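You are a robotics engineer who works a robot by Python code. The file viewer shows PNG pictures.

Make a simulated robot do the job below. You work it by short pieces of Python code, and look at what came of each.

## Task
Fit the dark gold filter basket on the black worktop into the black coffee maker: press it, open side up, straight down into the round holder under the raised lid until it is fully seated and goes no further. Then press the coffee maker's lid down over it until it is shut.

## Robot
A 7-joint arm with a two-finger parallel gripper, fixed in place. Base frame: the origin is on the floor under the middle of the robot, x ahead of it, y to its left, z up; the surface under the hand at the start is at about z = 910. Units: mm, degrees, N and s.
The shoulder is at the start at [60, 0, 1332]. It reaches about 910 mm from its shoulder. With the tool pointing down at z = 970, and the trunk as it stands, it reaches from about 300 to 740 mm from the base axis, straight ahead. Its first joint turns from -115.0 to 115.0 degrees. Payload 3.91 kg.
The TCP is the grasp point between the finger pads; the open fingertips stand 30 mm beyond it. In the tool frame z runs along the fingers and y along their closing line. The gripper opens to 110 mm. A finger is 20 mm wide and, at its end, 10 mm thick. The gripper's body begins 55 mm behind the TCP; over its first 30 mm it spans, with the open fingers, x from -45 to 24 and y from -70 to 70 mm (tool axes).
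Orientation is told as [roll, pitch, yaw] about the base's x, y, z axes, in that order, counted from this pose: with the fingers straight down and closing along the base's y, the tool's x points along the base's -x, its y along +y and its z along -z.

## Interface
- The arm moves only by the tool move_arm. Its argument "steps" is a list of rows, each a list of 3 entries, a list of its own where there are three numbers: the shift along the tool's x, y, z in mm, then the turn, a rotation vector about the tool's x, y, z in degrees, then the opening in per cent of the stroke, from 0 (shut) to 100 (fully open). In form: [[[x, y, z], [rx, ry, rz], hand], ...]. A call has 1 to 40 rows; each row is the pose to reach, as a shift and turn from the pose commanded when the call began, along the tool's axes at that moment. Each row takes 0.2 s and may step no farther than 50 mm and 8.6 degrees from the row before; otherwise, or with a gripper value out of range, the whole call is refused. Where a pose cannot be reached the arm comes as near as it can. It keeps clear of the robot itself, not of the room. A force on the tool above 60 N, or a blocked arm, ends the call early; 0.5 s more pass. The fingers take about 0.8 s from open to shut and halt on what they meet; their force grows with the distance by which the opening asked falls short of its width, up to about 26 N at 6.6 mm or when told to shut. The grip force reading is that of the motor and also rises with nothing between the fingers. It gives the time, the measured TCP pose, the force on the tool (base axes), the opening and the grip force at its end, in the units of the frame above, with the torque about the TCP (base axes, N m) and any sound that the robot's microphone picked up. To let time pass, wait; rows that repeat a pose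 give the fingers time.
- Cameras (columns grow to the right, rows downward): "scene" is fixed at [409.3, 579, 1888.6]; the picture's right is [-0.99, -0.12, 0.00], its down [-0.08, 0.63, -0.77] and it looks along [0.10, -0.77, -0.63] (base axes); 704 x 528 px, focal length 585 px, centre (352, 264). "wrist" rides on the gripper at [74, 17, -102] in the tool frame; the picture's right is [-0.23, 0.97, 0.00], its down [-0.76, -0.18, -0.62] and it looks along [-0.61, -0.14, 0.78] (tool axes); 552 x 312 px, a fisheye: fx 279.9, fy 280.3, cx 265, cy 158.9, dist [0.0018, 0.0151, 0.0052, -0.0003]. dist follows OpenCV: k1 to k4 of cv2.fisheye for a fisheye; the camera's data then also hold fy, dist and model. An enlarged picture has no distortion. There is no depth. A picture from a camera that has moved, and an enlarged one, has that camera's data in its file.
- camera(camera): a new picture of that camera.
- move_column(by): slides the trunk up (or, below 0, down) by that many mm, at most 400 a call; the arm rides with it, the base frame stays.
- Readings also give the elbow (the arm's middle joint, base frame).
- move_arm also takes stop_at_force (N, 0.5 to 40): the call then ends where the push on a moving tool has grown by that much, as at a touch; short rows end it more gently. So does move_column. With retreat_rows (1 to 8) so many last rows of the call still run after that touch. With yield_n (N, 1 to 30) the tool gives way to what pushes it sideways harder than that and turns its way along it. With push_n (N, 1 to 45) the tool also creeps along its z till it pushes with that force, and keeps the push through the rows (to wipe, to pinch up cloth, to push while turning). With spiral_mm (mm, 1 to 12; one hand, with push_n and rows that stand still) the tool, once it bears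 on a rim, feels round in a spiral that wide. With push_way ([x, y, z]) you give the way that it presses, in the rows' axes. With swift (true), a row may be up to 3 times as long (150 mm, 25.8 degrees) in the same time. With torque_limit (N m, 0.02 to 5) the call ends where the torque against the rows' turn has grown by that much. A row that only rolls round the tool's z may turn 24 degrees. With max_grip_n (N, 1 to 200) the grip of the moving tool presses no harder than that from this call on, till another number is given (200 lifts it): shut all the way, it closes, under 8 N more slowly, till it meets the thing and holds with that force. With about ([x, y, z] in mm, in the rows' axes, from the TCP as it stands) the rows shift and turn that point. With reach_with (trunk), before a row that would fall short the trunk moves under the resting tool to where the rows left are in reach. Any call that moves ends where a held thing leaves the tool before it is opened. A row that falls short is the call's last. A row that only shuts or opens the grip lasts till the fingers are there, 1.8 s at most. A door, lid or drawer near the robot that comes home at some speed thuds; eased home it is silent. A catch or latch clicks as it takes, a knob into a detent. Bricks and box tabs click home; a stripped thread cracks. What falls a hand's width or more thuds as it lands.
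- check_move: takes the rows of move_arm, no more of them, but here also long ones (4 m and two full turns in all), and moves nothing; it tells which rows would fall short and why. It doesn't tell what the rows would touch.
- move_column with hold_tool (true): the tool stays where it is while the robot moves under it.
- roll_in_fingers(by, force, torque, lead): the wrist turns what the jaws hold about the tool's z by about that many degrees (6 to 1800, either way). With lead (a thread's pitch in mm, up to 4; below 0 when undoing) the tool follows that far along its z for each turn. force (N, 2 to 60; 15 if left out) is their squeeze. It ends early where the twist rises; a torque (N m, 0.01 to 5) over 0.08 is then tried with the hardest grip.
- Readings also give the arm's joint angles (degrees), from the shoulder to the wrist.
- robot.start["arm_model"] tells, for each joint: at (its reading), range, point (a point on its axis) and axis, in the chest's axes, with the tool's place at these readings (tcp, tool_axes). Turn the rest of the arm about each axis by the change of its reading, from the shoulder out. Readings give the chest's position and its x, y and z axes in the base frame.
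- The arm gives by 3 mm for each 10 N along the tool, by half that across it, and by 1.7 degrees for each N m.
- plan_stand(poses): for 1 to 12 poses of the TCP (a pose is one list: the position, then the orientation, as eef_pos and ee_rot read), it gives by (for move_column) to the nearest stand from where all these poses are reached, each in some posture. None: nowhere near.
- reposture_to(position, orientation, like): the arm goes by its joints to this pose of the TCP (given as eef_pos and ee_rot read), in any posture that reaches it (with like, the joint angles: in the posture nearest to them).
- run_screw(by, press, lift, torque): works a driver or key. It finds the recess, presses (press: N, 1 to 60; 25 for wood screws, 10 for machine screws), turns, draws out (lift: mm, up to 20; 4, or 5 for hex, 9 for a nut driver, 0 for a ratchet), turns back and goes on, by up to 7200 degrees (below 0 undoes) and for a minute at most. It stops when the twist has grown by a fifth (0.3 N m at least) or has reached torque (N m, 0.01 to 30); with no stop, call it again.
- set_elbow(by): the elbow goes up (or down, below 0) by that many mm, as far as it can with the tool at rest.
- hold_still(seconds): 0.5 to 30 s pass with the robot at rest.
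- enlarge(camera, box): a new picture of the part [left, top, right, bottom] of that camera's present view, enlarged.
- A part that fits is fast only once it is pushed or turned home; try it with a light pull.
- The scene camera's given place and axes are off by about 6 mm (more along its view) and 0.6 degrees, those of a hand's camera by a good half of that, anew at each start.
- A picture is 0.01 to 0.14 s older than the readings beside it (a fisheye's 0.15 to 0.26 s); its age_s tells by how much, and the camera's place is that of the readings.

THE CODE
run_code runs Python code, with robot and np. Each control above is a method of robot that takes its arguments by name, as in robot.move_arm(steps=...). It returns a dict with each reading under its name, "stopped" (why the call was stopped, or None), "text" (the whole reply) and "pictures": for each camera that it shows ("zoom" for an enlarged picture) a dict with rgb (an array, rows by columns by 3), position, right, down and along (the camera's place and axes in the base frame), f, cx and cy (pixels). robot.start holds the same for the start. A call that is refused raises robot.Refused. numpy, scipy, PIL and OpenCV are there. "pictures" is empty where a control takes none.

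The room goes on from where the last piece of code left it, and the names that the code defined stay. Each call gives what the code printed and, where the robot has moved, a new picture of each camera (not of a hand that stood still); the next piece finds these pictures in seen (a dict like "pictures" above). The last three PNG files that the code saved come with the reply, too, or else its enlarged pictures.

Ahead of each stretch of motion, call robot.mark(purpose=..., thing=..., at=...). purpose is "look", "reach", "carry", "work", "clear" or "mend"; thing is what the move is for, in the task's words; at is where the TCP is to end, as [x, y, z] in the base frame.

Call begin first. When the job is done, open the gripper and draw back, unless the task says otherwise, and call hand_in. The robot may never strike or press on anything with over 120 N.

Request:
begin()

```text
The code runs in /workdir/runs/start0.
clock: 0.0
eef_pos: [440.8, -165.7, 1534.8]
ee_rot: [0.0, 0.0, 0.0]
ft_force: [0.6, 0.0, -0.5]
ft_torque: [0.01, -0.01, 0.04]
width: 110.1
grasp_force: 0.1
joint angles: [21.6, 9.8, -2.4, 81.3, 0.4, 88.9, -23.9]
elbow: [154.3, -41.9, 1707.4]
trunk travel left (down, up): [-917.0, 73.0]
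chest position: [0.8, 0.2, 1332.2]
chest axes: [[1.0, -0.0002, -0.0001], [0.0002, 1.0, 0.0], [0.0001, 0.0, 1.0]]
at 0 s; pictures: scene, wrist
```

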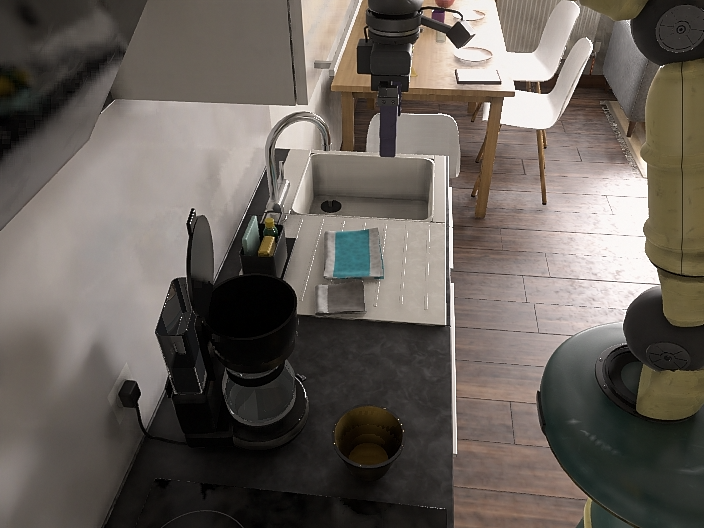

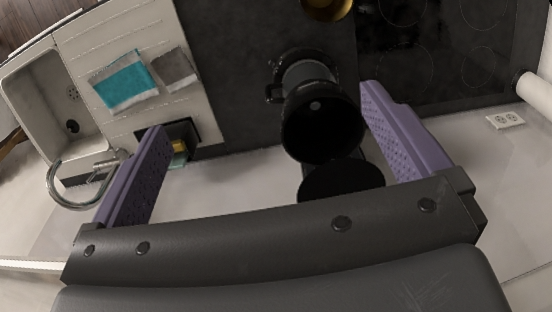

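```python
from PIL import Image
import json
print(robot.start.keys())
for k,v in robot.start['pictures'].items():
    print(k,{a:b for a,b in v.items() if a!='rgb'})
print(robot.start['arm_model'])
def sv(p,name,gamma=1.0):
    a=p['rgb'].astype(float)/255
    Image.fromarray((255*a**gamma).astype(np.uint8)).save(name)
def enl(cam,box,name,gamma=1.0):
    r=robot.enlarge(camera=cam,box=box); p=r['pictures']['zoom']; sv(p,name,gamma); print(name,p['rgb'].shape,{a:b for a,b in p.items() if a!='rgb'}); return p
z1=enl('scene',[310,385,430,495],'z1.png',0.6)
z2=enl('scene',[130,190,350,460],'z2.png',0.5)
z3=enl('wrist',[240,30,410,215],'z3.png',0.5)
```

```text
dict_keys(['stopped', 'text', 'clock', 'eef_pos', 'ee_rot', 'ft_force', 'ft_torque', 'width', 'grasp_force', 'joint angles', 'elbow', 'trunk travel left (down, up)', 'chest position', 'chest axes', 'pictures', 'arm_model'])
scene {'position': array([ 409.3,  579. , 1888.6]), 'right': array([-0.9922, -0.1243,  0.    ]), 'down': array([-0.0789,  0.6299, -0.7727]), 'along': array([ 0.0961, -0.7667, -0.6348]), 'f': 584.8, 'cx': 352.0, 'cy': 264.0, 'age_s': 0.085}
wrist {'position': array([ 366.2, -149.2, 1635.8]), 'right': array([ 0.2282,  0.9736, -0.    ]), 'down': array([ 0.761 , -0.1784,  0.6237]), 'along': array([ 0.6073, -0.1423, -0.7816]), 'f': 279.9, 'cx': 265.0, 'cy': 158.9, 'fy': 280.3, 'dist': array([ 0.0018,  0.0151,  0.0052, -0.0003]), 'model': 'fisheye', 'age_s': 0.195}
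{'at': [21.56, 9.78, -2.4, 81.29, 0.41, 88.94, -23.92], 'range': [[-112.0, 112.0], [-18.0, 155.0], [-147.0, 147.0], [2.0, 147.0], [-164.0, 164.0], [-115.0, 115.0], [-172.0, 172.0]], 'point': [[59.8, 0.0, -99.8], [59.8, 0.0, 0.2], [78.2, -7.3, 115.1], [154.9, -39.3, 376.7], [246.7, -79.8, 412.4], [440.3, -165.7, 408.5], [440.3, -165.7, 338.5]], 'axis': [[0.0001, 0.0, -1.0], [0.3675, 0.93, 0.0001], [0.1579, -0.0624, 0.9855], [0.4055, 0.9141, -0.007], [0.9139, -0.4056, -0.0184], [0.4056, 0.914, 0.0002], [0.0002, 0.0001, -1.0]], 'slides': [False, False, False, False, False, False, False], 'tcp': [440.4, -165.7, 203.5], 'tool_axes': [[-1.0, 0.0002, -0.0002], [0.0002, 1.0, 0.0001], [0.0002, 0.0001, -1.0]]}
z1.png (528, 704, 3) {'position': array([ 409.3,  579. , 1888.6]), 'right': array([-0.9922, -0.1243,  0.    ]), 'down': array([-0.0789,  0.6299, -0.7727]), 'along': array([ 0.0961, -0.7667, -0.6348]), 'f': 2807.1, 'cx': 265.6, 'cy': -580.8, 'age_s': 0.085}
z2.png (528, 704, 3) {'position': array([ 409.3,  579. , 1888.6]), 'right': array([-0.9922, -0.1243,  0.    ]), 'down': array([-0.0789,  0.6299, -0.7727]), 'along': array([ 0.0961, -0.7667, -0.6348]), 'f': 1143.6, 'cx': 571.0, 'cy': 144.7, 'age_s': 0.085}
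z3.png (552, 552, 3) {'position': array([ 366.2, -149.2, 1635.8]), 'right': array([ 0.2282,  0.9736, -0.    ]), 'down': array([ 0.761 , -0.1784,  0.6237]), 'along': array([ 0.6073, -0.1423, -0.7816]), 'f': 716.8, 'cx': 89.4, 'cy': 391.9, 'age_s': 0.195}
at 0 s; pictures: z1.png, z2.png, z3.png
```

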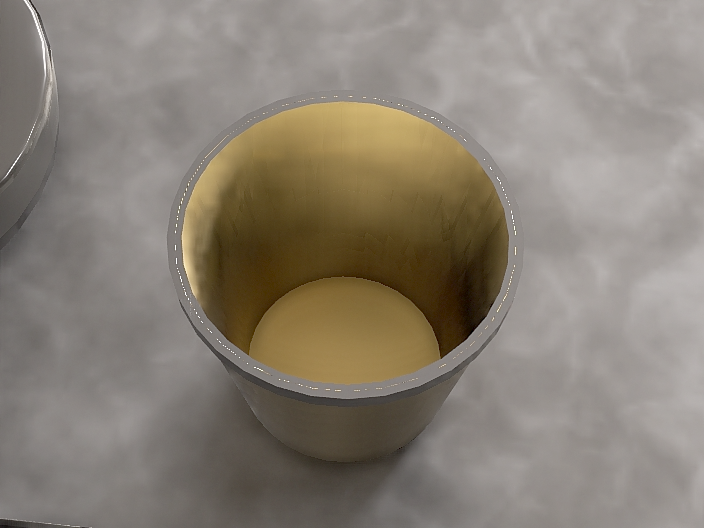

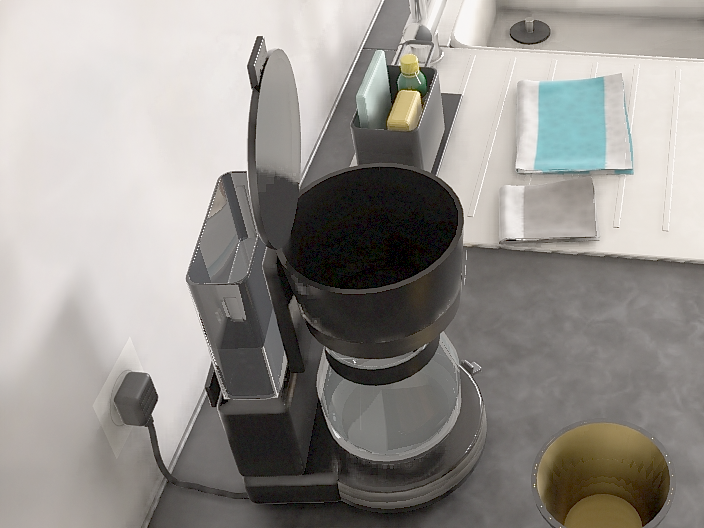

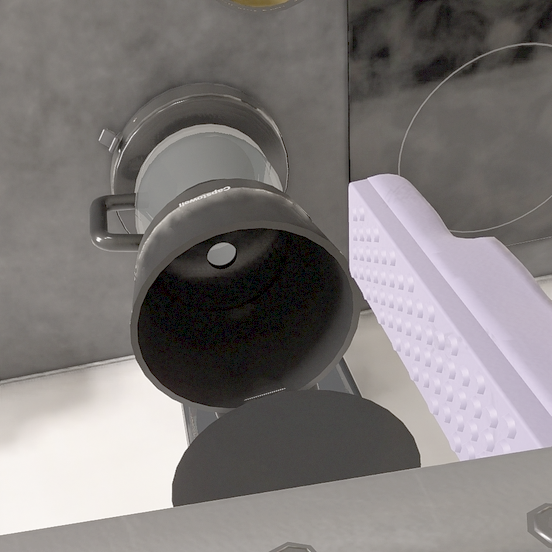

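```python
z4=enl('scene',[190,255,310,365],'z4.png',0.5)
z5=enl('scene',[150,195,270,325],'z5.png',0.6)
z6=enl('wrist',[285,0,365,50],'z6.png',0.6)
```

```text
z4.png (528, 704, 3) {'position': array([ 409.3,  579. , 1888.6]), 'right': array([-0.9922, -0.1243,  0.    ]), 'down': array([-0.0789,  0.6299, -0.7727]), 'along': array([ 0.0961, -0.7667, -0.6348]), 'f': 2807.1, 'cx': 841.6, 'cy': 43.2, 'age_s': 0.085}
z5.png (528, 704, 3) {'position': array([ 409.3,  579. , 1888.6]), 'right': array([-0.9922, -0.1243,  0.    ]), 'down': array([-0.0789,  0.6299, -0.7727]), 'along': array([ 0.0961, -0.7667, -0.6348]), 'f': 2375.2, 'cx': 928.7, 'cy': 280.2, 'age_s': 0.085}
z6.png (552, 552, 3) {'position': array([ 366.2, -149.2, 1635.8]), 'right': array([ 0.2282,  0.9736, -0.    ]), 'down': array([ 0.761 , -0.1784,  0.6237]), 'along': array([ 0.6073, -0.1423, -0.7816]), 'f': 1602.8, 'cx': -121.1, 'cy': 1138.4, 'age_s': 0.195}
at 0 s; pictures: z4.png, z5.png, z6.png
```

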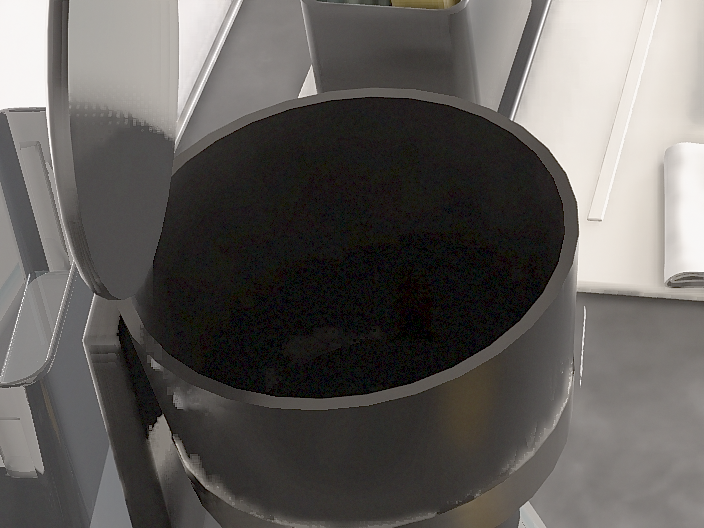

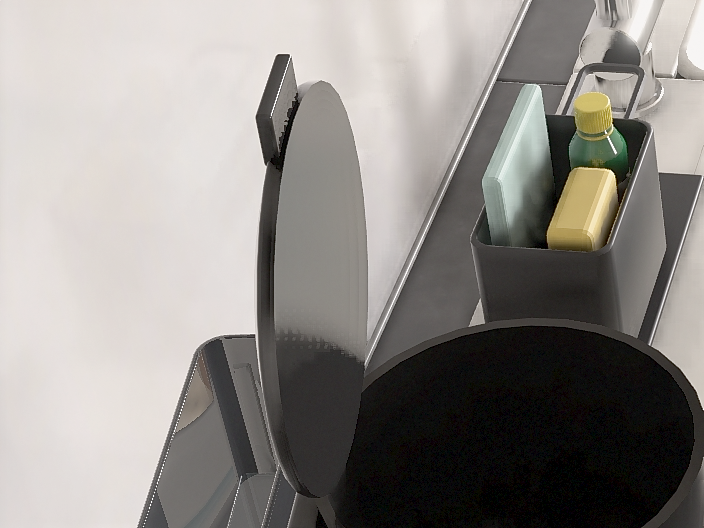

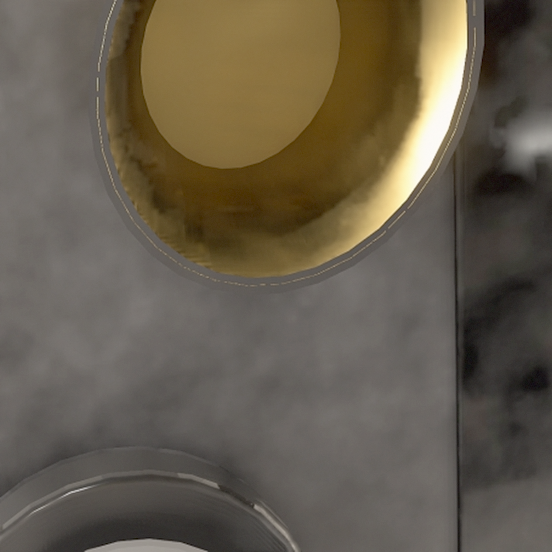

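```python
from scipy.optimize import least_squares
import cv2
def ray(p,u,v):
    if p.get('model')=='fisheye':
        K=np.array([[p['f'],0,p['cx']],[0,p['fy'],p['cy']],[0,0,1]])
        x,y=cv2.fisheye.undistortPoints(np.array([[[u,v]]],float),K,np.array(p['dist']))[0,0]
    else:
        x=(u-p['cx'])/p['f']; y=(v-p['cy'])/p['f']
    d=np.array(p['along'])+x*np.array(p['right'])+y*np.array(p['down'])
    return np.array(p['position'],float),d/np.linalg.norm(d)
def onz(p,u,v,z):
    o,d=ray(p,u,v); return o+d*(z-o[2])/d[2]
def proj(p,P):
    q=np.atleast_2d(P)-np.array(p['position'])
    c=np.stack([q@p['right'],q@p['down'],q@p['along']],1)
    if p.get('model')=='fisheye':
        K=np.array([[p['f'],0,p['cx']],[0,p['fy'],p['cy']],[0,0,1]])
        return cv2.fisheye.projectPoints(c[None],np.zeros(3),np.zeros(3),K,np.array(p['dist']))[0][0]
    return np.stack([p['cx']+p['f']*c[:,0]/c[:,2],p['cy']+p['f']*c[:,1]/c[:,2]],1)
def fitc(p,pts,z):
    P=np.array([onz(p,u,v,z)[:2] for u,v in pts])
    r=least_squares(lambda x:np.linalg.norm(P-x[:2],axis=1)-x[2],[*P.mean(0),50])
    return np.round(r.x,1),np.round(np.sqrt(np.mean(r.fun**2)),2)
def tri(obs):
    A=np.zeros((3,3));b=np.zeros(3)
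    for p,u,v in obs:
        o,d=ray(p,u,v);M=np.eye(3)-np.outer(d,d);A+=M;b+=M@o
    X=np.linalg.solve(A,b)
    return X,[np.linalg.norm(np.cross(X-ray(p,u,v)[0],ray(p,u,v)[1])) for p,u,v in obs]
b_in_s=[(345,101),(182,240),(510,243),(345,384),(250,124),(440,126),(221,335),(468,338),(290,376),(400,378),(198,178),(492,178)]
b_in_w=[(108,90),(115,160),(150,231),(200,266),(255,277),(320,263),(390,210),(440,135),(463,60),(467,10),(122,5)]
for z in [970,980,990,1000,1010,1020]:
    print(z,fitc(z1,b_in_s,z),fitc(z6,b_in_w,z))
bb_s=[(345,277),(249,352),(440,352),(280,297),(410,297),(258,322),(432,322)]
bb_w=[(141,65),(150,15),(152,120),(185,157),(228,168),(280,150),(320,105),(340,40),(337,5)]
for z in [905,910,915,920]:
    print(z,fitc(z1,bb_s,z),fitc(z6,bb_w,z))
h_in_s=[(380,97),(564,222),(310,398),(200,153),(260,118),(460,108),(530,152),(540,294),(470,358),(390,389),(230,385),(175,357),(145,322)]
h_out_s=[(380,88),(578,222),(310,409),(200,143),(260,108),(470,101),(540,145),(553,295),(475,366),(390,400),(230,397)]
h_in_w=[(250,229),(138,325),(353,305),(225,408),(180,252),(320,246),(160,378),(330,362)]
for z in [1180,1200,1210,1220,1230,1240,1260]:
    print(z,fitc(z4,h_in_s,z),fitc(z4,h_out_s,z),fitc(z3,h_in_w,z))
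```

```text
970 (array([457.2, -48.3,  62.8]), np.float64(0.41)) (array([456.3, -25.9,  61.5]), np.float64(0.7))
980 (array([456.7, -41.4,  62.1]), np.float64(0.4)) (array([454.9, -27.8,  60.6]), np.float64(0.69))
990 (array([456.2, -34.6,  61.4]), np.float64(0.4)) (array([453.6, -29.6,  59.7]), np.float64(0.68))
1000 (array([455.7, -27.8,  60.7]), np.float64(0.4)) (array([452.2, -31.5,  58.8]), np.float64(0.67))
1010 (array([455.2, -21. ,  60. ]), np.float64(0.39)) (array([450.9, -33.3,  57.8]), np.float64(0.66))
1020 (array([454.6, -14.1,  59.4]), np.float64(0.39)) (array([449.5, -35.2,  56.9]), np.float64(0.65))
905 (array([454.9, -36.4,  38. ]), np.float64(0.47)) (array([453.5, -29.3,  37.3]), np.float64(0.16))
910 (array([454.6, -33.2,  37.8]), np.float64(0.47)) (array([452.9, -30.1,  37.1]), np.float64(0.16))
915 (array([454.4, -30.1,  37.6]), np.float64(0.46)) (array([452.3, -30.9,  36.8]), np.float64(0.16))
920 (array([454.2, -27. ,  37.4]), np.float64(0.46)) (array([451.7, -31.7,  36.6]), np.float64(0.16))
1180 (array([ 682.3, -142.4,   79.4]), np.float64(0.65)) (array([ 682.4, -142.6,   84.5]), np.float64(0.95)) (array([ 684.5, -103.5,   80.2]), np.float64(0.94))
1200 (array([ 674.6, -122.1,   77.2]), np.float64(0.63)) (array([ 674.7, -122.2,   82.1]), np.float64(0.92)) (array([ 670.6, -105.5,   76.7]), np.float64(0.9))
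1210 (array([ 670.7, -111.9,   76. ]), np.float64(0.62)) (array([ 670.9, -112. ,   80.9]), np.float64(0.91)) (array([ 663.6, -106.5,   74.9]), np.float64(0.88))
1220 (array([ 666.9, -101.7,   74.9]), np.float64(0.61)) (array([ 667. , -101.8,   79.7]), np.float64(0.89)) (array([ 656.6, -107.5,   73.2]), np.float64(0.86))
1230 (array([663. , -91.5,  73.8]), np.float64(0.6)) (array([663.2, -91.7,  78.5]), np.float64(0.88)) (array([ 649.6, -108.5,   71.4]), np.float64(0.84))
1240 (array([659.2, -81.4,  72.7]), np.float64(0.59)) (array([659.3, -81.5,  77.3]), np.float64(0.87)) (array([ 642.6, -109.5,   69.7]), np.float64(0.82))
1260 (array([651.5, -61. ,  70.4]), np.float64(0.57)) (array([651.6, -61.1,  74.9]), np.float64(0.84)) (array([ 628.7, -111.5,   66.1]), np.float64(0.77))
at 0 s; pictures: none, as the robot has not moved
```

```python
def enlavg(cam,box,name,n=4,gain=1,gamma=0.5):
    ps=[robot.enlarge(camera=cam,box=box)['pictures']['zoom'] for i in range(n)]
    a=np.mean([p['rgb'].astype(float) for p in ps],0)/255
    Image.fromarray((255*np.clip(a*gain,0,1)**gamma).astype(np.uint8)).save(name)
    p=dict(ps[0]); p['avg']=a
    return p
z7=enlavg('wrist',[278,80,368,170],'z7.png',8,3,0.5)
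z8=enlavg('scene',[340,0,490,165],'z8.png',2,1,0.6)
z9=enlavg('scene',[150,270,320,460],'z9.png',4,1.5,0.5)
S=robot.start['pictures']['scene'];W=robot.start['pictures']['wrist']
print('wall foot',onz(S,105,522,910),onz(S,160,405,910),onz(S,255,190,910), onz(W,230,153,910))
print('front',onz(S,452,330,910),onz(S,453,520,910))
for u,v in [(112,99),(305,104),(296,104),(148,0)]:
    o,d=ray(S,u,v); print((u,v),[np.round(o+d*(y-o[1])/d[1]) for y in (-200,-300,-400,-500,-600)])
```

```text
wall foot [891.09253818 141.39912067 910.        ] [ 889.40038222 -105.11807637  910.        ] [ 902.51270188 -925.80901294  910.        ] [ 879.87497557 -387.46966736  910.        ]
front [ 297.52176732 -392.63188636  910.        ] [298.8737551   63.65476602 910.        ]
(112, 99) [array([ 868., -200., 1525.]), array([ 926., -300., 1479.]), array([ 985., -400., 1432.]), array([1044., -500., 1385.]), array([1103., -600., 1339.])]
(305, 104) [array([ 575., -200., 1534.]), array([ 596., -300., 1488.]), array([ 617., -400., 1442.]), array([ 639., -500., 1397.]), array([ 660., -600., 1351.])]
(296, 104) [array([ 588., -200., 1533.]), array([ 611., -300., 1487.]), array([ 634., -400., 1442.]), array([ 657., -500., 1396.]), array([ 680., -600., 1350.])]
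(148, 0) [array([ 779., -200., 1668.]), array([ 826., -300., 1639.]), array([ 874., -400., 1611.]), array([ 921., -500., 1582.]), array([ 968., -600., 1554.])]
at 0 s; pictures: z7.png, z8.png, z9.png
```

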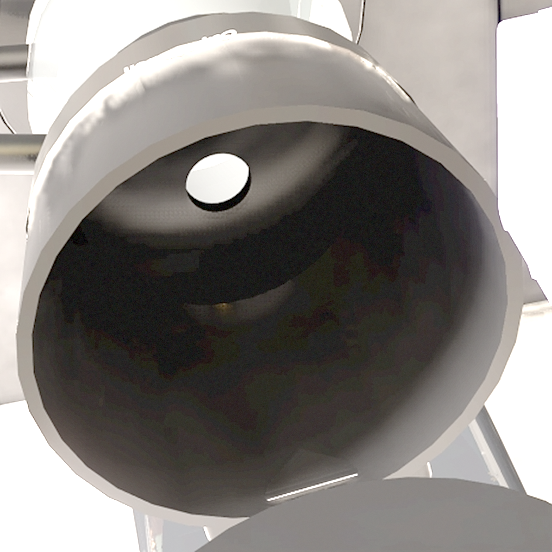

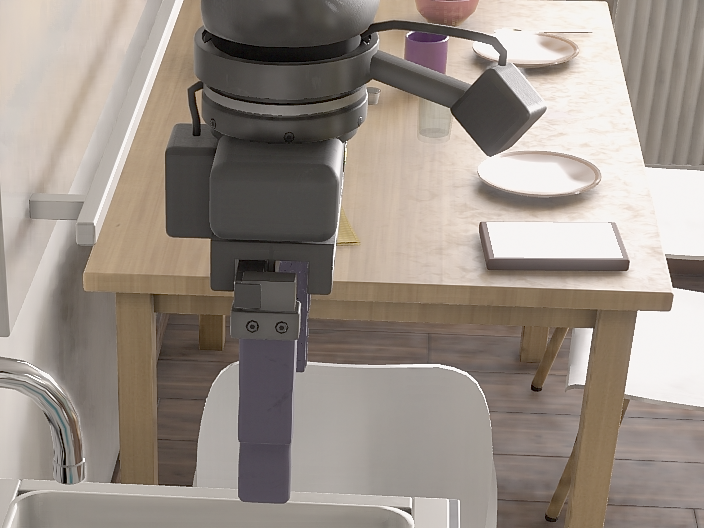

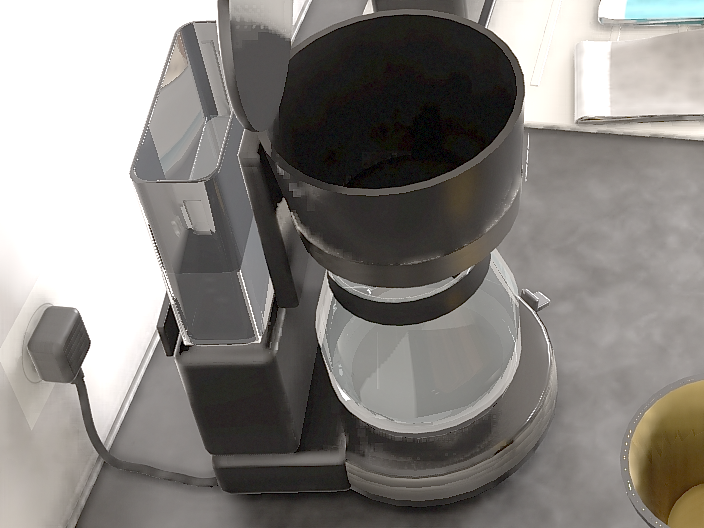

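```python
hin7=[(290,120),(340,125),(420,155),(480,215),(505,290),(480,385),(420,455),(290,511),(200,514),(110,484),(50,420),(32,345),(55,255),(115,185),(200,135)]
for z in (1200,1205,1210,1215): print(z,fitc(z7,hin7,z))
hole=[(186,183),(251,180),(218,153),(218,211)]
ring=[(185,303),(220,304),(260,294),(293,278),(330,250)]
for z in (1090,1100,1110,1120,1130,1140,1150,1160):
    print(z,fitc(z7,hole,z),[round(np.linalg.norm(onz(z7,u,v,z)[:2]-[664,-106.5]),1) for u,v in ring], 'scene',[round(np.linalg.norm(onz(z9,u,v,z)[:2]-[670.7,-112]),1) for u,v in [(345,185),(375,165),(420,155),(460,160)]])
# lid: inner face outline
lid_s=[(322,81),(300,100),(283,160),(275,230),(274,300),(278,390),(292,460),(318,497),(340,480),(358,420),(366,340),(367,260),(360,175),(345,110)]
lid_w=[(173,495),(180,457),(210,423),(250,399),(300,390),(350,395),(395,417),(418,450)]
def lidres(x):
    c=x[:3];R=x[3];el,az=np.radians(x[4:6])
    n=np.array([np.cos(el)*np.cos(az),np.cos(el)*np.sin(az),-np.sin(el)])
    out=[]
    for p,pts,off in ((z5,lid_s,np.array([3.5,-3,0])),(z3,lid_w,np.array([-3.5,3,0]))):
        a=np.cross([0,0,1],n);a/=np.linalg.norm(a);b=np.cross(n,a)
        t=np.linspace(0,2*np.pi,3000);C=c+off+R*(np.outer(np.cos(t),a)+np.outer(np.sin(t),b))
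        uv=proj(p,C)
        for q in pts: out.append(np.min(np.linalg.norm(uv-q,axis=1))/p['f']*np.linalg.norm(c-p['position']))
    return np.array(out)
r=least_squares(lidres,[760,-110,1295,80,10,0],diff_step=1e-4);print(r.x,np.sqrt(np.mean(r.fun**2)))
for u,v in [(90,135),(150,0),(0,228)]:
    o,d=ray(S,u,v); print((u,v),[np.round(o+d*(y-o[1])/d[1]) for y in (0,50,100)])
print('hob',onz(S,155,480,910),onz(S,447,508,910))
za=enlavg('wrist',[340,65,480,200],'za.png',1,1,0.8)
zb=enlavg('wrist',[70,110,200,245],'zb.png',1,1,0.8)
```

```text
1200 (array([ 670.8, -106.3,   77. ]), np.float64(0.57))
1205 (array([ 667.3, -106.8,   76.2]), np.float64(0.56))
1210 (array([ 663.8, -107.3,   75.3]), np.float64(0.55))
1215 (array([ 660.3, -107.8,   74.4]), np.float64(0.55))
1090 (array([ 672.3, -105.8,   12.4]), np.float64(0.01)) [np.float64(62.5), np.float64(63.5), np.float64(63.3), np.float64(62.9), np.float64(62.8)] scene [np.float64(64.1), np.float64(67.2), np.float64(68.5), np.float64(68.4)]
1100 (array([ 666.7, -106.6,   12.2]), np.float64(0.01)) [np.float64(56.4), np.float64(57.0), np.float64(56.6), np.float64(56.4), np.float64(57.0)] scene [np.float64(56.3), np.float64(57.5), np.float64(58.6), np.float64(60.2)]
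1110 (array([ 661.1, -107.4,   12. ]), np.float64(0.01)) [np.float64(50.5), np.float64(50.5), np.float64(49.9), np.float64(50.0), np.float64(51.4)] scene [np.float64(49.1), np.float64(47.9), np.float64(48.7), np.float64(52.6)]
1120 (array([ 655.5, -108.2,   11.8]), np.float64(0.01)) [np.float64(44.7), np.float64(44.0), np.float64(43.3), np.float64(43.7), np.float64(46.1)] scene [np.float64(43.1), np.float64(38.6), np.float64(39.1), np.float64(45.9)]
1130 (array([ 649.8, -109. ,   11.5]), np.float64(0.01)) [np.float64(39.2), np.float64(37.6), np.float64(36.6), np.float64(37.4), np.float64(41.1)] scene [np.float64(38.8), np.float64(29.8), np.float64(29.6), np.float64(40.7)]
1140 (array([ 644.2, -109.7,   11.3]), np.float64(0.01)) [np.float64(34.1), np.float64(31.4), np.float64(29.9), np.float64(31.4), np.float64(36.6)] scene [np.float64(36.6), np.float64(22.1), np.float64(20.8), np.float64(37.3)]
1150 (array([ 638.6, -110.5,   11.1]), np.float64(0.01)) [np.float64(29.5), np.float64(25.3), np.float64(23.3), np.float64(25.6), np.float64(32.8)] scene [np.float64(37.1), np.float64(16.9), np.float64(13.9), np.float64(36.5)]
1160 (array([ 633. , -111.3,   10.9]), np.float64(0.01)) [np.float64(25.8), np.float64(19.6), np.float64(16.6), np.float64(20.3), np.float64(29.9)] scene [np.float64(40.1), np.float64(17.1), np.float64(12.6), np.float64(38.3)]
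[ 739.6834385  -121.21812781 1293.03443815  103.45344644  -15.0621643
   24.09555094] 5.565997562258891
(90, 135) [array([ 789.,    0., 1572.]), array([ 757.,   50., 1600.]), array([ 724.,  100., 1627.])]
(150, 0) [array([ 682.,    0., 1724.]), array([ 658.,   50., 1739.]), array([ 635.,  100., 1753.])]
(0, 228) [array([ 963.,    0., 1423.]), array([ 915.,   50., 1463.]), array([ 867.,  100., 1504.])]
hob [835.95823681  55.59658699 910.        ] [309.1072891   43.20763199 910.        ]
at 0 s; pictures: za.png, zb.png
```

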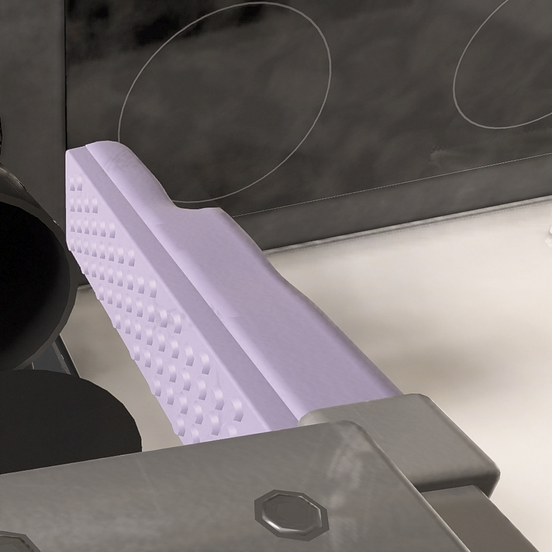

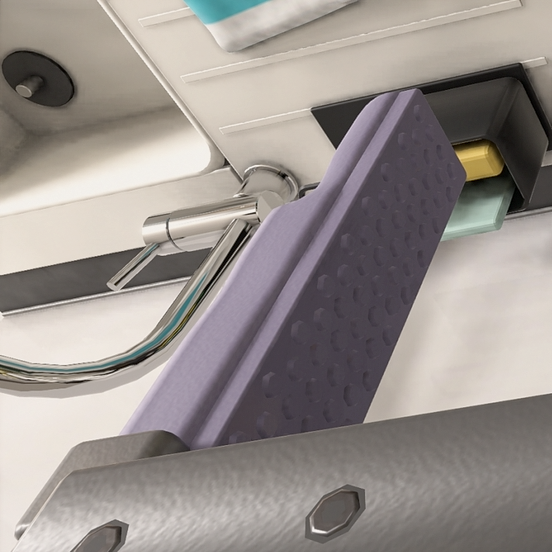

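```python
from scipy.spatial.transform import Rotation as Rot
R0=np.diag([-1.,1,-1])
def Rof(rpy): return Rot.from_euler('xyz',rpy,degrees=True).as_matrix()@R0
def rpyof(R): return Rot.from_matrix(R@R0.T).as_euler('xyz',degrees=True)
P0=np.array(robot.start['eef_pos'])
def onplane(p,u,v,P,n):
    o,d=ray(p,u,v); return o+d*((np.array(P)-o)@n)/(d@n)
for p,pts in ((za,[(67,150),(88,143),(120,143),(176,207),(218,208),(265,255),(300,290),(398,395),(270,430)]),(zb,[(418,88),(385,93),(365,105),(305,198),(275,208),(122,432),(215,445)])):
    print([tuple(np.round(R0.T@(onplane(p,u,v,P0+R0@[10,0,0],np.array([1.,0,0]))-P0),1)[1:].tolist()) for u,v in pts])
def lidres(x):
    c=x[:3];R=x[3];el,az=np.radians(x[4:6])
    n=np.array([np.cos(el)*np.cos(az),np.cos(el)*np.sin(az),-np.sin(el)])
    out=[]
    for p,pts,off in ((z5,lid_s,np.array([3.5,-2.3,0])),(z3,lid_w,np.array([-3.5,2.3,0]))):
        a=np.cross([0,0,1],n);a/=np.linalg.norm(a);b=np.cross(n,a)
        t=np.linspace(0,2*np.pi,2000);C=c+off+R*(np.outer(np.cos(t),a)+np.outer(np.sin(t),b))
        uv=proj(p,C)
        for q in pts:
            i=min(np.argmin(np.linalg.norm(uv-q,axis=1)),len(t)-2); e=uv[i+1]-uv[i]; e/=np.linalg.norm(e); w=np.array(q)-uv[i]
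            out.append((e[0]*w[1]-e[1]*w[0])/p['f']*np.linalg.norm(c-p['position']))
    return np.array(out)
for az in (-10,0,10):
    r=least_squares(lidres,[760,-110,1295,80,5,az]);print(np.round(r.x,1),np.sqrt(np.mean(r.fun**2)))
print('base edge',onz(z9,222,492,915),onz(z9,350,490,915))
print('tank',[np.round(onz(z9,u,v,1205)) for u,v in [(133,178),(180,25),(208,180)]])
```

```text
[(52.9, 31.9), (56.9, 32.9), (61.6, 30.2), (61.7, 5.1), (66.6, 2.5), (66.8, -11.4), (66.9, -20.2), (66.6, -40.4), (53.1, -42.5)]
[(-59.9, 31.2), (-66.5, 32.0), (-69.2, 29.0), (-69.1, 3.0), (-73.6, 1.9), (-73.6, -38.8), (-59.3, -42.9)]
[ 740.7 -121.8 1297.3  104.5  -12.5   26.1] 5.254012658160708
[ 738.3 -120.4 1295.1  102.7  -14.3   24.7] 5.505224684046738
[ 7.2970e+02 -1.0040e+02  1.2953e+03  8.0800e+01 -9.0000e-01  8.2000e+00] 0.5557456213129515
base edge [797.1653812 -14.8581531 915.       ] [710.81394303 -27.24896601 915.        ]
tank [array([ 803.,  -32., 1205.]), array([ 824., -165., 1205.]), array([ 759.,  -35., 1205.])]
at 0 s; pictures: none, as the robot has not moved
```

```python
zc=enlavg('wrist',[290,92,345,140],'zc.png',12,5,0.6)
zd=enlavg('scene',[205,275,300,345],'zd.png',12,10,0.6)
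ze=enlavg('scene',[170,260,250,345],'ze.png',6,2,0.55)
```

```text
at 0 s; pictures: zc.png, zd.png, ze.png
```

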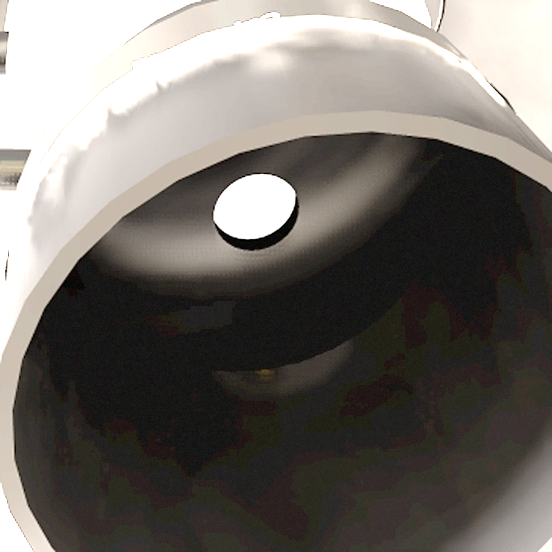

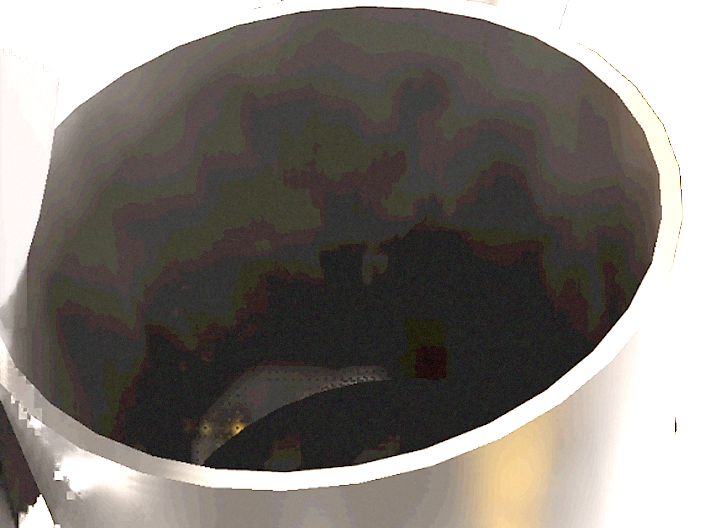

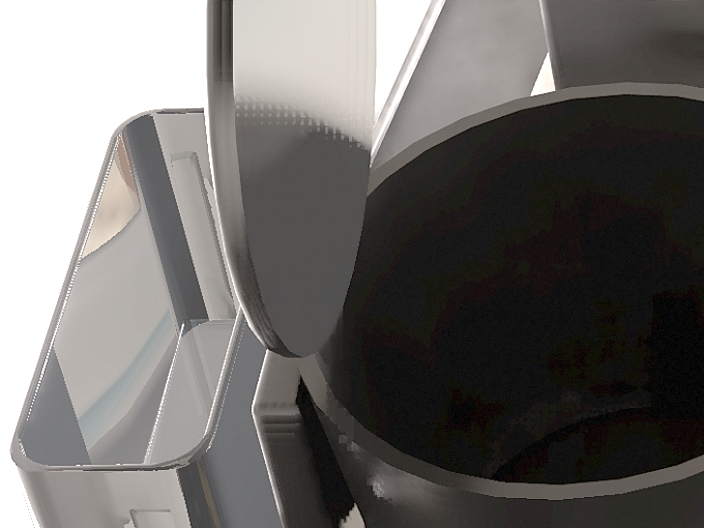

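```python
ringd=[(205,463),(250,425),(300,400),(350,385),(400,378),(445,377)]
for z in (1100,1105,1110,1115,1120): print(z,[round(np.linalg.norm(onz(zd,u,v,z)[:2]-[670.7,-112]),1) for u,v in ringd])
def circres(p,pts,c,R,n):
    a=np.cross([0.01,0.02,1],n) if abs(n[2])<0.9 else np.cross([1,0,0],n)
    a/=np.linalg.norm(a);b=np.cross(n,a)
    t=np.linspace(0,2*np.pi,2000);C=c+R*(np.outer(np.cos(t),a)+np.outer(np.sin(t),b))
    uv=proj(p,C);out=[]
    for q in pts:
        i=min(np.argmin(np.linalg.norm(uv-q,axis=1)),len(t)-2); e=uv[i+1]-uv[i]; e/=np.linalg.norm(e); w=np.array(q)-uv[i]
        out.append((e[0]*w[1]-e[1]*w[0])/p['f']*np.linalg.norm(C[i]-p['position']))
    return out
lid_e=[(235,10),(234,100),(239,200),(252,280),(275,335),(303,355),(330,337),(350,290),(365,210),(373,120),(376,20)]
lid_7=[(197,550),(250,515),(310,492),(400,477),(470,480),(548,502)]
def lr(x,az=None):
    d,h,el,R=x[:4];az=np.radians(x[4] if az is None else az);el=np.radians(el)
    n=np.array([np.cos(el)*np.cos(az),np.cos(el)*np.sin(az),-np.sin(el)])
    o=np.array([d*np.cos(az),d*np.sin(az),h]);cs=np.array([670.7,-112,1210]);cw=np.array([663.8,-107.3,1210])
    return np.array(circres(z5,lid_s,cs+o,R,n)+circres(ze,lid_e,cs+o,R,n)+circres(z3,lid_w,cw+o,R,n)+circres(z7,lid_7,cw+o,R,n))
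for el in (-5,0,5,10,15,20):
  for d in (65,80,95):
    r=least_squares(lr,[d,85,el,81,8]);print(np.round(r.x,1),round(np.sqrt(np.mean(r.fun**2)),2))
```

```text
1100 [np.float64(55.5), np.float64(57.1), np.float64(58.1), np.float64(58.9), np.float64(59.7), np.float64(60.7)]
1105 [np.float64(51.9), np.float64(52.6), np.float64(53.1), np.float64(53.8), np.float64(54.7), np.float64(56.1)]
1110 [np.float64(48.5), np.float64(48.3), np.float64(48.2), np.float64(48.8), np.float64(49.8), np.float64(51.5)]
1115 [np.float64(45.3), np.float64(44.0), np.float64(43.4), np.float64(43.7), np.float64(44.9), np.float64(46.9)]
1120 [np.float64(42.6), np.float64(40.0), np.float64(38.6), np.float64(38.6), np.float64(40.0), np.float64(42.5)]
[63.4 85.  -0.9 80.9  8.3] 0.54
[63.4 85.  -0.9 80.9  8.3] 0.54
[63.4 85.  -0.9 80.9  8.3] 0.54
[63.4 85.  -0.9 80.9  8.3] 0.54
[63.4 85.  -0.9 80.9  8.3] 0.54
[63.4 85.  -0.9 80.9  8.3] 0.54
[63.4 85.  -0.9 80.9  8.3] 0.54
[63.4 85.  -0.9 80.9  8.3] 0.54
[63.4 85.  -0.9 80.9  8.3] 0.54
[63.4 85.  -0.9 80.9  8.3] 0.54
[63.4 85.  -0.9 80.9  8.3] 0.54
[63.4 85.  -0.9 80.9  8.3] 0.54
[63.4 85.  -0.9 80.9  8.3] 0.54
[63.4 85.  -0.9 80.9  8.3] 0.54
[63.4 85.  -0.9 80.9  8.3] 0.54
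[63.4 85.  -0.9 80.9  8.3] 0.54
[63.4 85.  -0.9 80.9  8.3] 0.54
[63.4 85.  -0.9 80.9  8.3] 0.54
at 0 s; pictures: none, as the robot has not moved
```

```python
def fite(p,pts,z):
    P=np.array([onz(p,u,v,z)[:2] for u,v in pts]).astype(np.float32)
    (cx,cy),(a,b),ang=cv2.fitEllipse(P); return np.round([cx,cy,a/2,b/2,ang],1)
print(fite(z7,hin7,1210),fite(z4,h_in_s,1210),fite(z1,b_in_s,995),fite(z6,b_in_w,995))
b_out_s=[(345,89),(167,240),(524,245),(345,399),(243,113),(447,115),(210,345),(482,345)]
print(fitc(z1,b_out_s,995),fitc(z1,b_in_s,995))
print('rim lower edge',onplane(z1,345,407,[456,-31.2+65.8,0],np.array([0,1.,0])),onplane(z1,345,399,[456,-31.2+65.8,0],np.array([0,1.,0])))
print('foot',onz(z1,345,461,910))
cmd={'P':np.array(robot.start['eef_pos'],float),'R':Rof(robot.start['ee_rot']),'g':100.}
def rows_of(poses):
    return [[(cmd['R'].T@(np.array(P)-cmd['P'])).round(2).tolist(),Rot.from_matrix(cmd['R'].T@R).as_rotvec(degrees=True).round(3).tolist(),float(np.clip(g,0,100))] for P,R,g in poses]
def ease(n):
    t=np.arange(1,n+1)/n
    a=0.25;v=1/(1-a)
    return np.where(t<a,v*t*t/(2*a),np.where(t>1-a,1-v*(1-t)**2/(2*a),v*(t-a/2)))
def slerp(Ra,Rb,s): return Ra@Rot.from_rotvec(s*Rot.from_matrix(Ra.T@Rb).as_rotvec()).as_matrix()
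def line(P,R,g,n):
    return [(cmd['P']+(np.array(P)-cmd['P'])*s,slerp(cmd['R'],R,s),cmd['g']+(g-cmd['g'])*s) for s in ease(n)]
def go(poses,**kw):
    global last
    r=robot.move_arm(steps=rows_of(poses),**kw);last=r
    if r['stopped']:
        cmd['P']=np.array(r['eef_pos'],float);cmd['R']=Rof(r['ee_rot'])
    else:
        cmd['P']=np.array(poses[-1][0],float);cmd['R']=poses[-1][1]
    cmd['g']=poses[-1][2]
    print(r['text']);return r
print(robot.plan_stand(poses=[[454,-31,990,0,0,8.3],[661,-110,1310,0,0,8.3],[667,-109,1175,0,0,8.3],[752,-96,1430,0,-25,8.3],[600,-119,1250,0,-10,8.3]])['text'])
Rg=Rof([0,0,8.3])
print(robot.check_move(steps=rows_of(line([454,-31,1065],Rg,58,15)))['text'])
```

```text
[ 663.8 -107.3   74.8   75.8  120. ] [ 670.5 -112.    75.1   76.7  179. ] [456.  -31.2  60.7  61.5 156.6] [451.  -29.9  58.7  62.   62. ]
(array([456.2, -31.4,  66.6]), np.float64(0.53)) (array([455.9, -31.2,  61.1]), np.float64(0.4))
rim lower edge [449.26555339  34.6        988.76504692] [449.35761834  34.6        993.87846969]
foot [450.45108828   9.36377244 910.        ]
by: None
every row is in reach
at 0 s; pictures: scene, wrist
```

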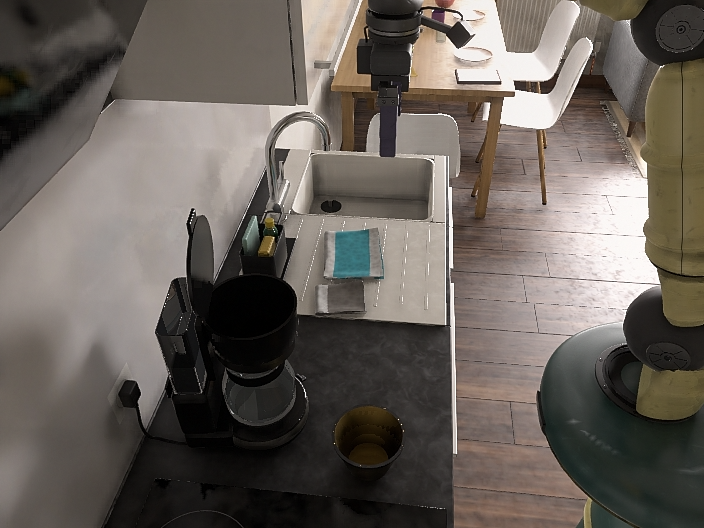

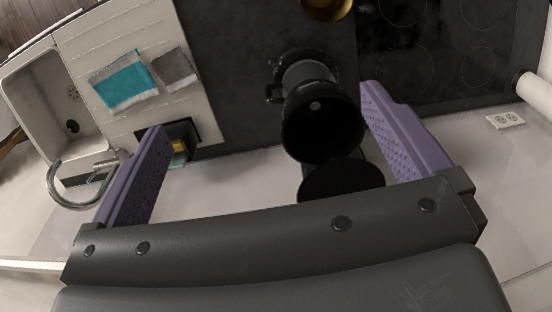

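```python
for ps in [[454,-31,990,0,0,8.3],[661,-110,1310,0,0,8.3],[667,-109,1175,0,0,8.3],[752,-96,1430,0,-25,8.3],[752,-96,1430,0,-35,8.3],[752,-96,1420,0,-45,8.3],[600,-119,1250,0,-10,8.3]]:
    print(ps,robot.plan_stand(poses=[ps])['text'],'|',robot.check_move(steps=rows_of([(ps[:3],Rof(ps[3:]),60)]))['text'])
print(Rof([0,-25,8.3])[:,2])
```

```text
[454, -31, 990, 0, 0, 8.3] by: 0.0 | every row is in reach
[661, -110, 1310, 0, 0, 8.3] by: 0.0 | every row is in reach
[667, -109, 1175, 0, 0, 8.3] by: 0.0 | every row is in reach
[752, -96, 1430, 0, -25, 8.3] by: None | every row is in reach
[752, -96, 1430, 0, -35, 8.3] by: 0.0 | every row is in reach
[752, -96, 1420, 0, -45, 8.3] by: 0.0 | every row is in reach
[600, -119, 1250, 0, -10, 8.3] by: 0.0 | every row is in reach
[ 0.41819167  0.06100757 -0.90630779]
at 0 s; pictures: scene, wrist
```

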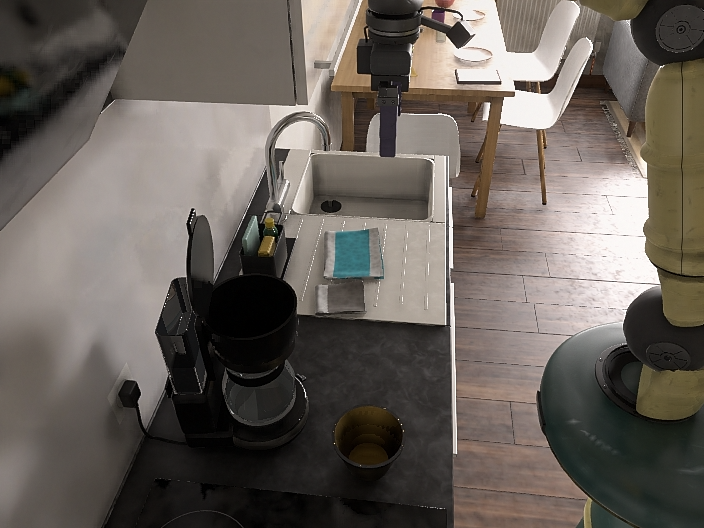

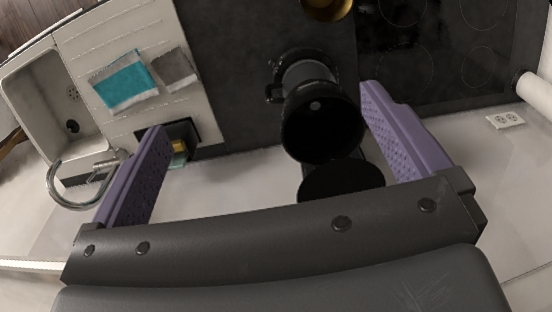

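```python
robot.mark(purpose='reach',thing='dark gold filter basket',at=[454,-31,990])
r=go(line([454,-31,1060],Rg,58,14))
zf=enlavg('wrist',[120,0,430,260],'zf.png',2,1,0.6)
zg=enlavg('scene',[290,280,460,490],'zg.png',2,1,0.6)
```

```text
clock: 3.5
eef_pos: [453.7, -29.7, 1058.9]
ee_rot: [0.0, 0.0, 8.3]
ft_force: [0.0, 0.5, 0.3]
ft_torque: [0.02, 0.02, 0.0]
width: 63.2
grasp_force: 0.1
joint angles: [4.7, 47.4, 0.3, 124.1, -1.9, 8.5, -10.9]
elbow: [370.7, -26.7, 1568.5]
joints allow a turn about the tool's z of: [250.0, -230.0]
trunk travel left (down, up): [-917.0, 73.0]
chest position: [0.8, 0.2, 1332.2]
chest axes: [[1.0, -0.0002, -0.0002], [0.0002, 1.0, 0.0], [0.0002, 0.0, 1.0]]
at 4 s; pictures: scene, wrist, zf.png, zg.png
```

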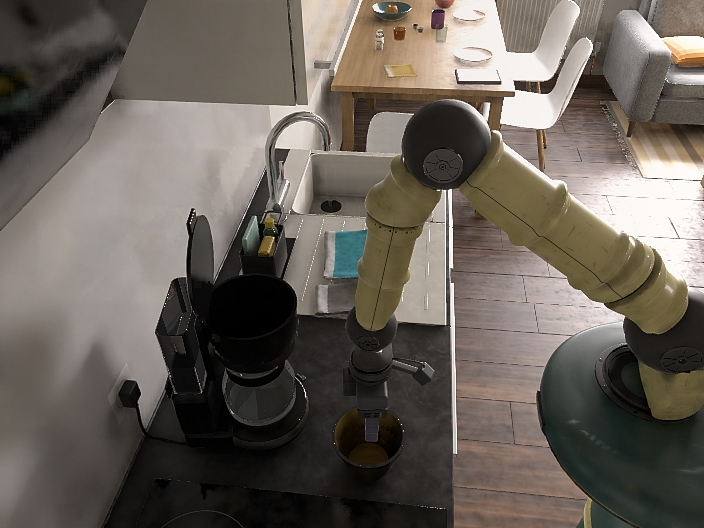

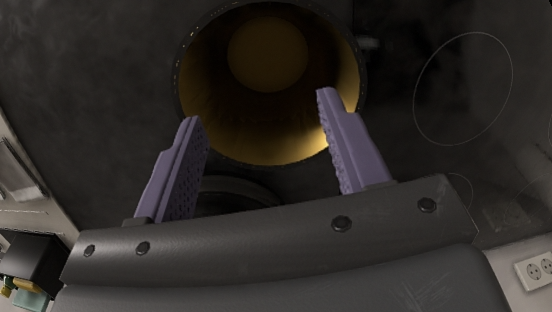

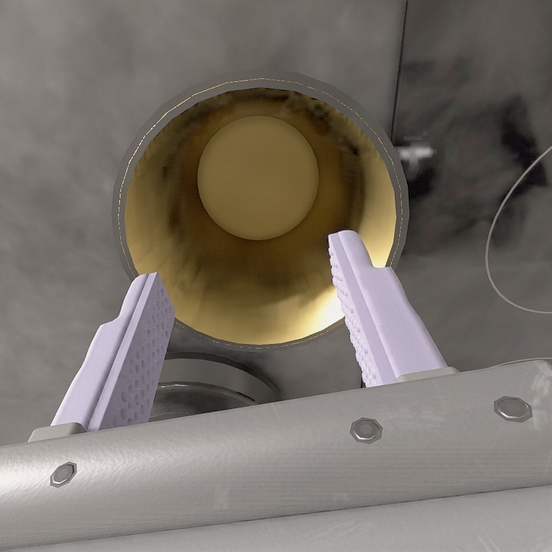

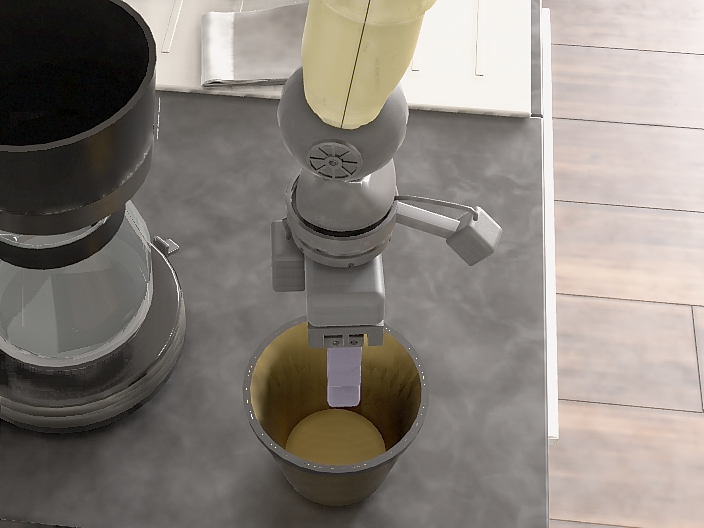

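```python
pose0=(np.array(robot.start['eef_pos'],float),Rof(robot.start['ee_rot']))
pose1=(np.array(last['eef_pos'],float),Rof(last['ee_rot']))
zh=enlavg('wrist',[170,0,375,175],'zh.png',3,1.5,0.6)
zi=enlavg('scene',[325,395,415,485],'zi.png',3,1.3,0.6)
for p,ps in ((W,pose0),(zh,pose1)): print(ps[1].T@(p['position']-ps[0]),ps[1].T@p['along'],ps[1].T@p['right'])
```

```text
[  74.6   16.5 -101. ] [-0.6073 -0.1423  0.7816] [-0.2282  0.9736  0.    ]
[  73.16482744   16.63604599 -102.7       ] [-0.60577059 -0.14183232  0.7829    ] [-0.22609498  0.9741654   0.0015    ]
at 4 s; pictures: zh.png, zi.png
```

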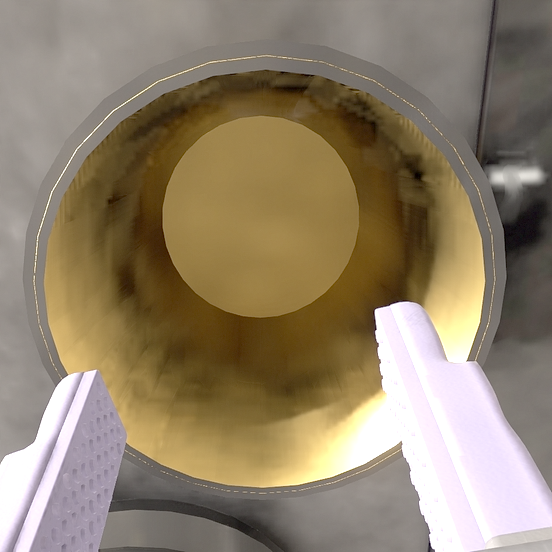

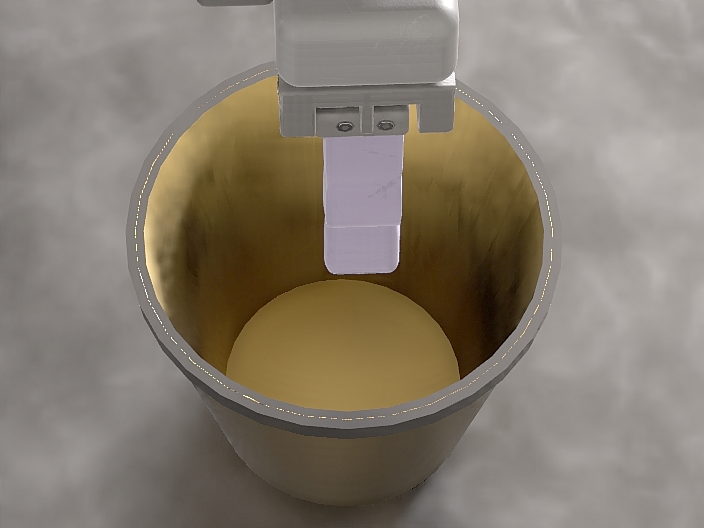

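```python
CT=np.array([74,17,-102.])
Cw=np.stack([R0.T@W['right'],R0.T@W['down'],R0.T@W['along']],1)
def toolpose(p):
    C=np.stack([p['right'],p['down'],p['along']],1);R=C@Cw.T
    return np.array(p['position'])-R@CT,R
def corr(p,cal):
    q={k:v for k,v in p.items() if k not in('rgb','avg')}
    if np.linalg.norm(np.array(p['position'])-S['position'])<1:
        dR=Rot.from_rotvec(cal[9:12],degrees=True).as_matrix();dp=cal[6:9]
    else:
        P,R=toolpose(p);dR=Rot.from_rotvec(R@cal[3:6],degrees=True).as_matrix();dp=R@cal[:3]
    q['position']=np.array(p['position'])+dp
    for k in('right','down','along'):q[k]=dR@p[k]
    return q
def hc(p,pts,c,z,R):
    out=[]
    for u,v in pts:
        o,d=ray(p,u,v);X=o+d*(z-o[2])/d[2];e=X[:2]-c;n=np.linalg.norm(e);e/=n
        w=abs(d[2])/np.hypot(d[2],d[:2]@e); out.append((n-R)*w)
    return out
def pt(p,uv,X): return list((proj(p,X)[0]-uv)/p['f']*np.linalg.norm(X-p['position']))
b_in_h=[(265,71),(345,84),(415,127),(465,195),(484,270),(475,340),(380,452),(330,476),(260,487),(190,477),(135,450),(58,350),(45,280),(58,200),(105,133),(180,87)]
bb_h=[(262,116),(163,217),(359,217),(262,318),(192,146),(331,146),(192,288),(330,288)]
tp0=toolpose(za);tp1=toolpose(zh)
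def T(tp,v): return tp[0]+tp[1]@np.array(v,float)
def res(x,show=False):
    cal=x[:12];bc=x[12:14];bz,bR,bz0,bR0=x[14:18];hcn=x[18:20];hz,hR,hz0,hr0=x[20:24]
    c=lambda p:corr(p,cal)
    parts={}
    parts['bs']=np.array(hc(c(z1),b_in_s,bc,bz,bR)+hc(c(z1),bb_s,bc,bz0,bR0))/0.5
    parts['bw']=np.array(hc(c(z6),b_in_w,bc,bz,bR)+hc(c(z6),bb_w,bc,bz0,bR0))/0.8
    parts['bh']=np.array(hc(c(zh),b_in_h,bc,bz,bR)+hc(c(zh),bb_h,bc,bz0,bR0))/0.4
    parts['h']=np.array(hc(c(z4),h_in_s,hcn,hz,hR)+hc(c(z7),hin7,hcn,hz,hR)+hc(c(z7),hole,hcn,hz0,hr0))/0.5
    parts['f']=np.array(pt(c(za),(67,150),T(tp0,[10,55,30]))+pt(c(za),(67,247),T(tp0,[-10,55,30]))+pt(c(zb),(418,88),T(tp0,[10,-55,30]))+pt(c(zb),(467,176),T(tp0,[-10,-55,30]))
        +pt(c(zh),(374,310),T(tp1,[10,31.6,30]))+pt(c(zh),(97,370),T(tp1,[10,-31.6,30]))+pt(c(zh),(126,434),T(tp1,[-10,-31.6,30])))/0.7
    parts['fs']=np.array(pt(c(z8),(264,502),T(tp0,[0,64,29.3]))+pt(c(zi),(362,274),T(tp1,[0,40.6,29.3])))/1.0
    parts['pr']=np.concatenate([cal[:3]/2.5,cal[3:6]/0.3,cal[6:9]/5,cal[9:12]/0.5,[(bz0-912.5)/3]])
    if show:
        for k,v in parts.items(): print(k,np.round(v,1))
    return np.concatenate(list(parts.values()))
x0=np.array([0]*12+[454,-31,995,60,913,37.5,667,-109,1210,75.5,1105,12],float)
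r=least_squares(res,x0);X=r.x;res(X,True);print(np.round(X,2));print(np.round(np.sqrt(np.diag(np.linalg.inv(r.jac.T@r.jac))),2));print(tp0[0],tp1[0])
```

```text
bs [-0.1 -0.2  0.6 -0.2  1.6  1.1  0.7  0.1  0.4  0.8  0.6  1.  -1.7  0.3
 -0.3 -0.1  0.7  0.6  1.3]
bw [-1.4 -0.6  0.7  0.3 -0.1 -0.5 -2.1 -2.  -1.   0.  -0.4 -0.2 -0.3  0.4
  0.5  0.4  0.2 -0.1  0.1 -0.2]
bh [-0.6 -0.3 -0.9 -1.  -0.1  0.9 -1.5 -0.4  0.1  1.1  0.7 -1.1 -0.8  1.5
  1.1 -0.2  0.  -1.3  0.8  0.6 -0.9  0.3 -1.5  0.8]
h [-0.2 -0.1 -0.  -0.4  1.1  0.3 -2.  -0.5  0.5  0.1 -0.3 -0.1 -1.1  1.1
 -0.2 -1.6 -2.3  0.1  1.   1.9 -0.  -0.1  0.5 -0.4 -0.7  0.9  1.1  2.5
 -1.1  1.   0.5 -0.4]
f [-1.  -0.1 -0.8 -0.4  0.5 -0.3  0.9  0.3 -0.4 -0.4  0.9 -0.5  1.4  1. ]
fs [ 0.2 -0.8  0.6 -2. ]
pr [ 0.1  0.9  0.8 -1.1 -1.5  0.2 -0.7 -1.9 -0.7  1.3 -1.8 -1.6  0.5]
[ 3.60000e-01  2.14000e+00  1.89000e+00 -3.30000e-01 -4.40000e-01
  7.00000e-02 -3.50000e+00 -9.70000e+00 -3.43000e+00  6.50000e-01
 -8.80000e-01 -8.00000e-01  4.57310e+02 -2.45700e+01  9.95350e+02
  5.98600e+01  9.13980e+02  3.69200e+01  6.62590e+02 -1.03530e+02
  1.21659e+03  7.42600e+01  1.11480e+03  1.19300e+01]
[0.43 0.4  0.58 0.03 0.07 0.21 3.68 2.42 1.59 0.14 0.09 0.3  0.44 0.28
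 0.74 0.18 1.   0.17 1.01 0.8  1.4  0.25 1.91 0.27]
[ 440.20385957 -166.19522455 1533.80874478] [ 454.37440799  -29.91403277 1059.44944003]
at 4 s; pictures: none, as the robot has not moved
```

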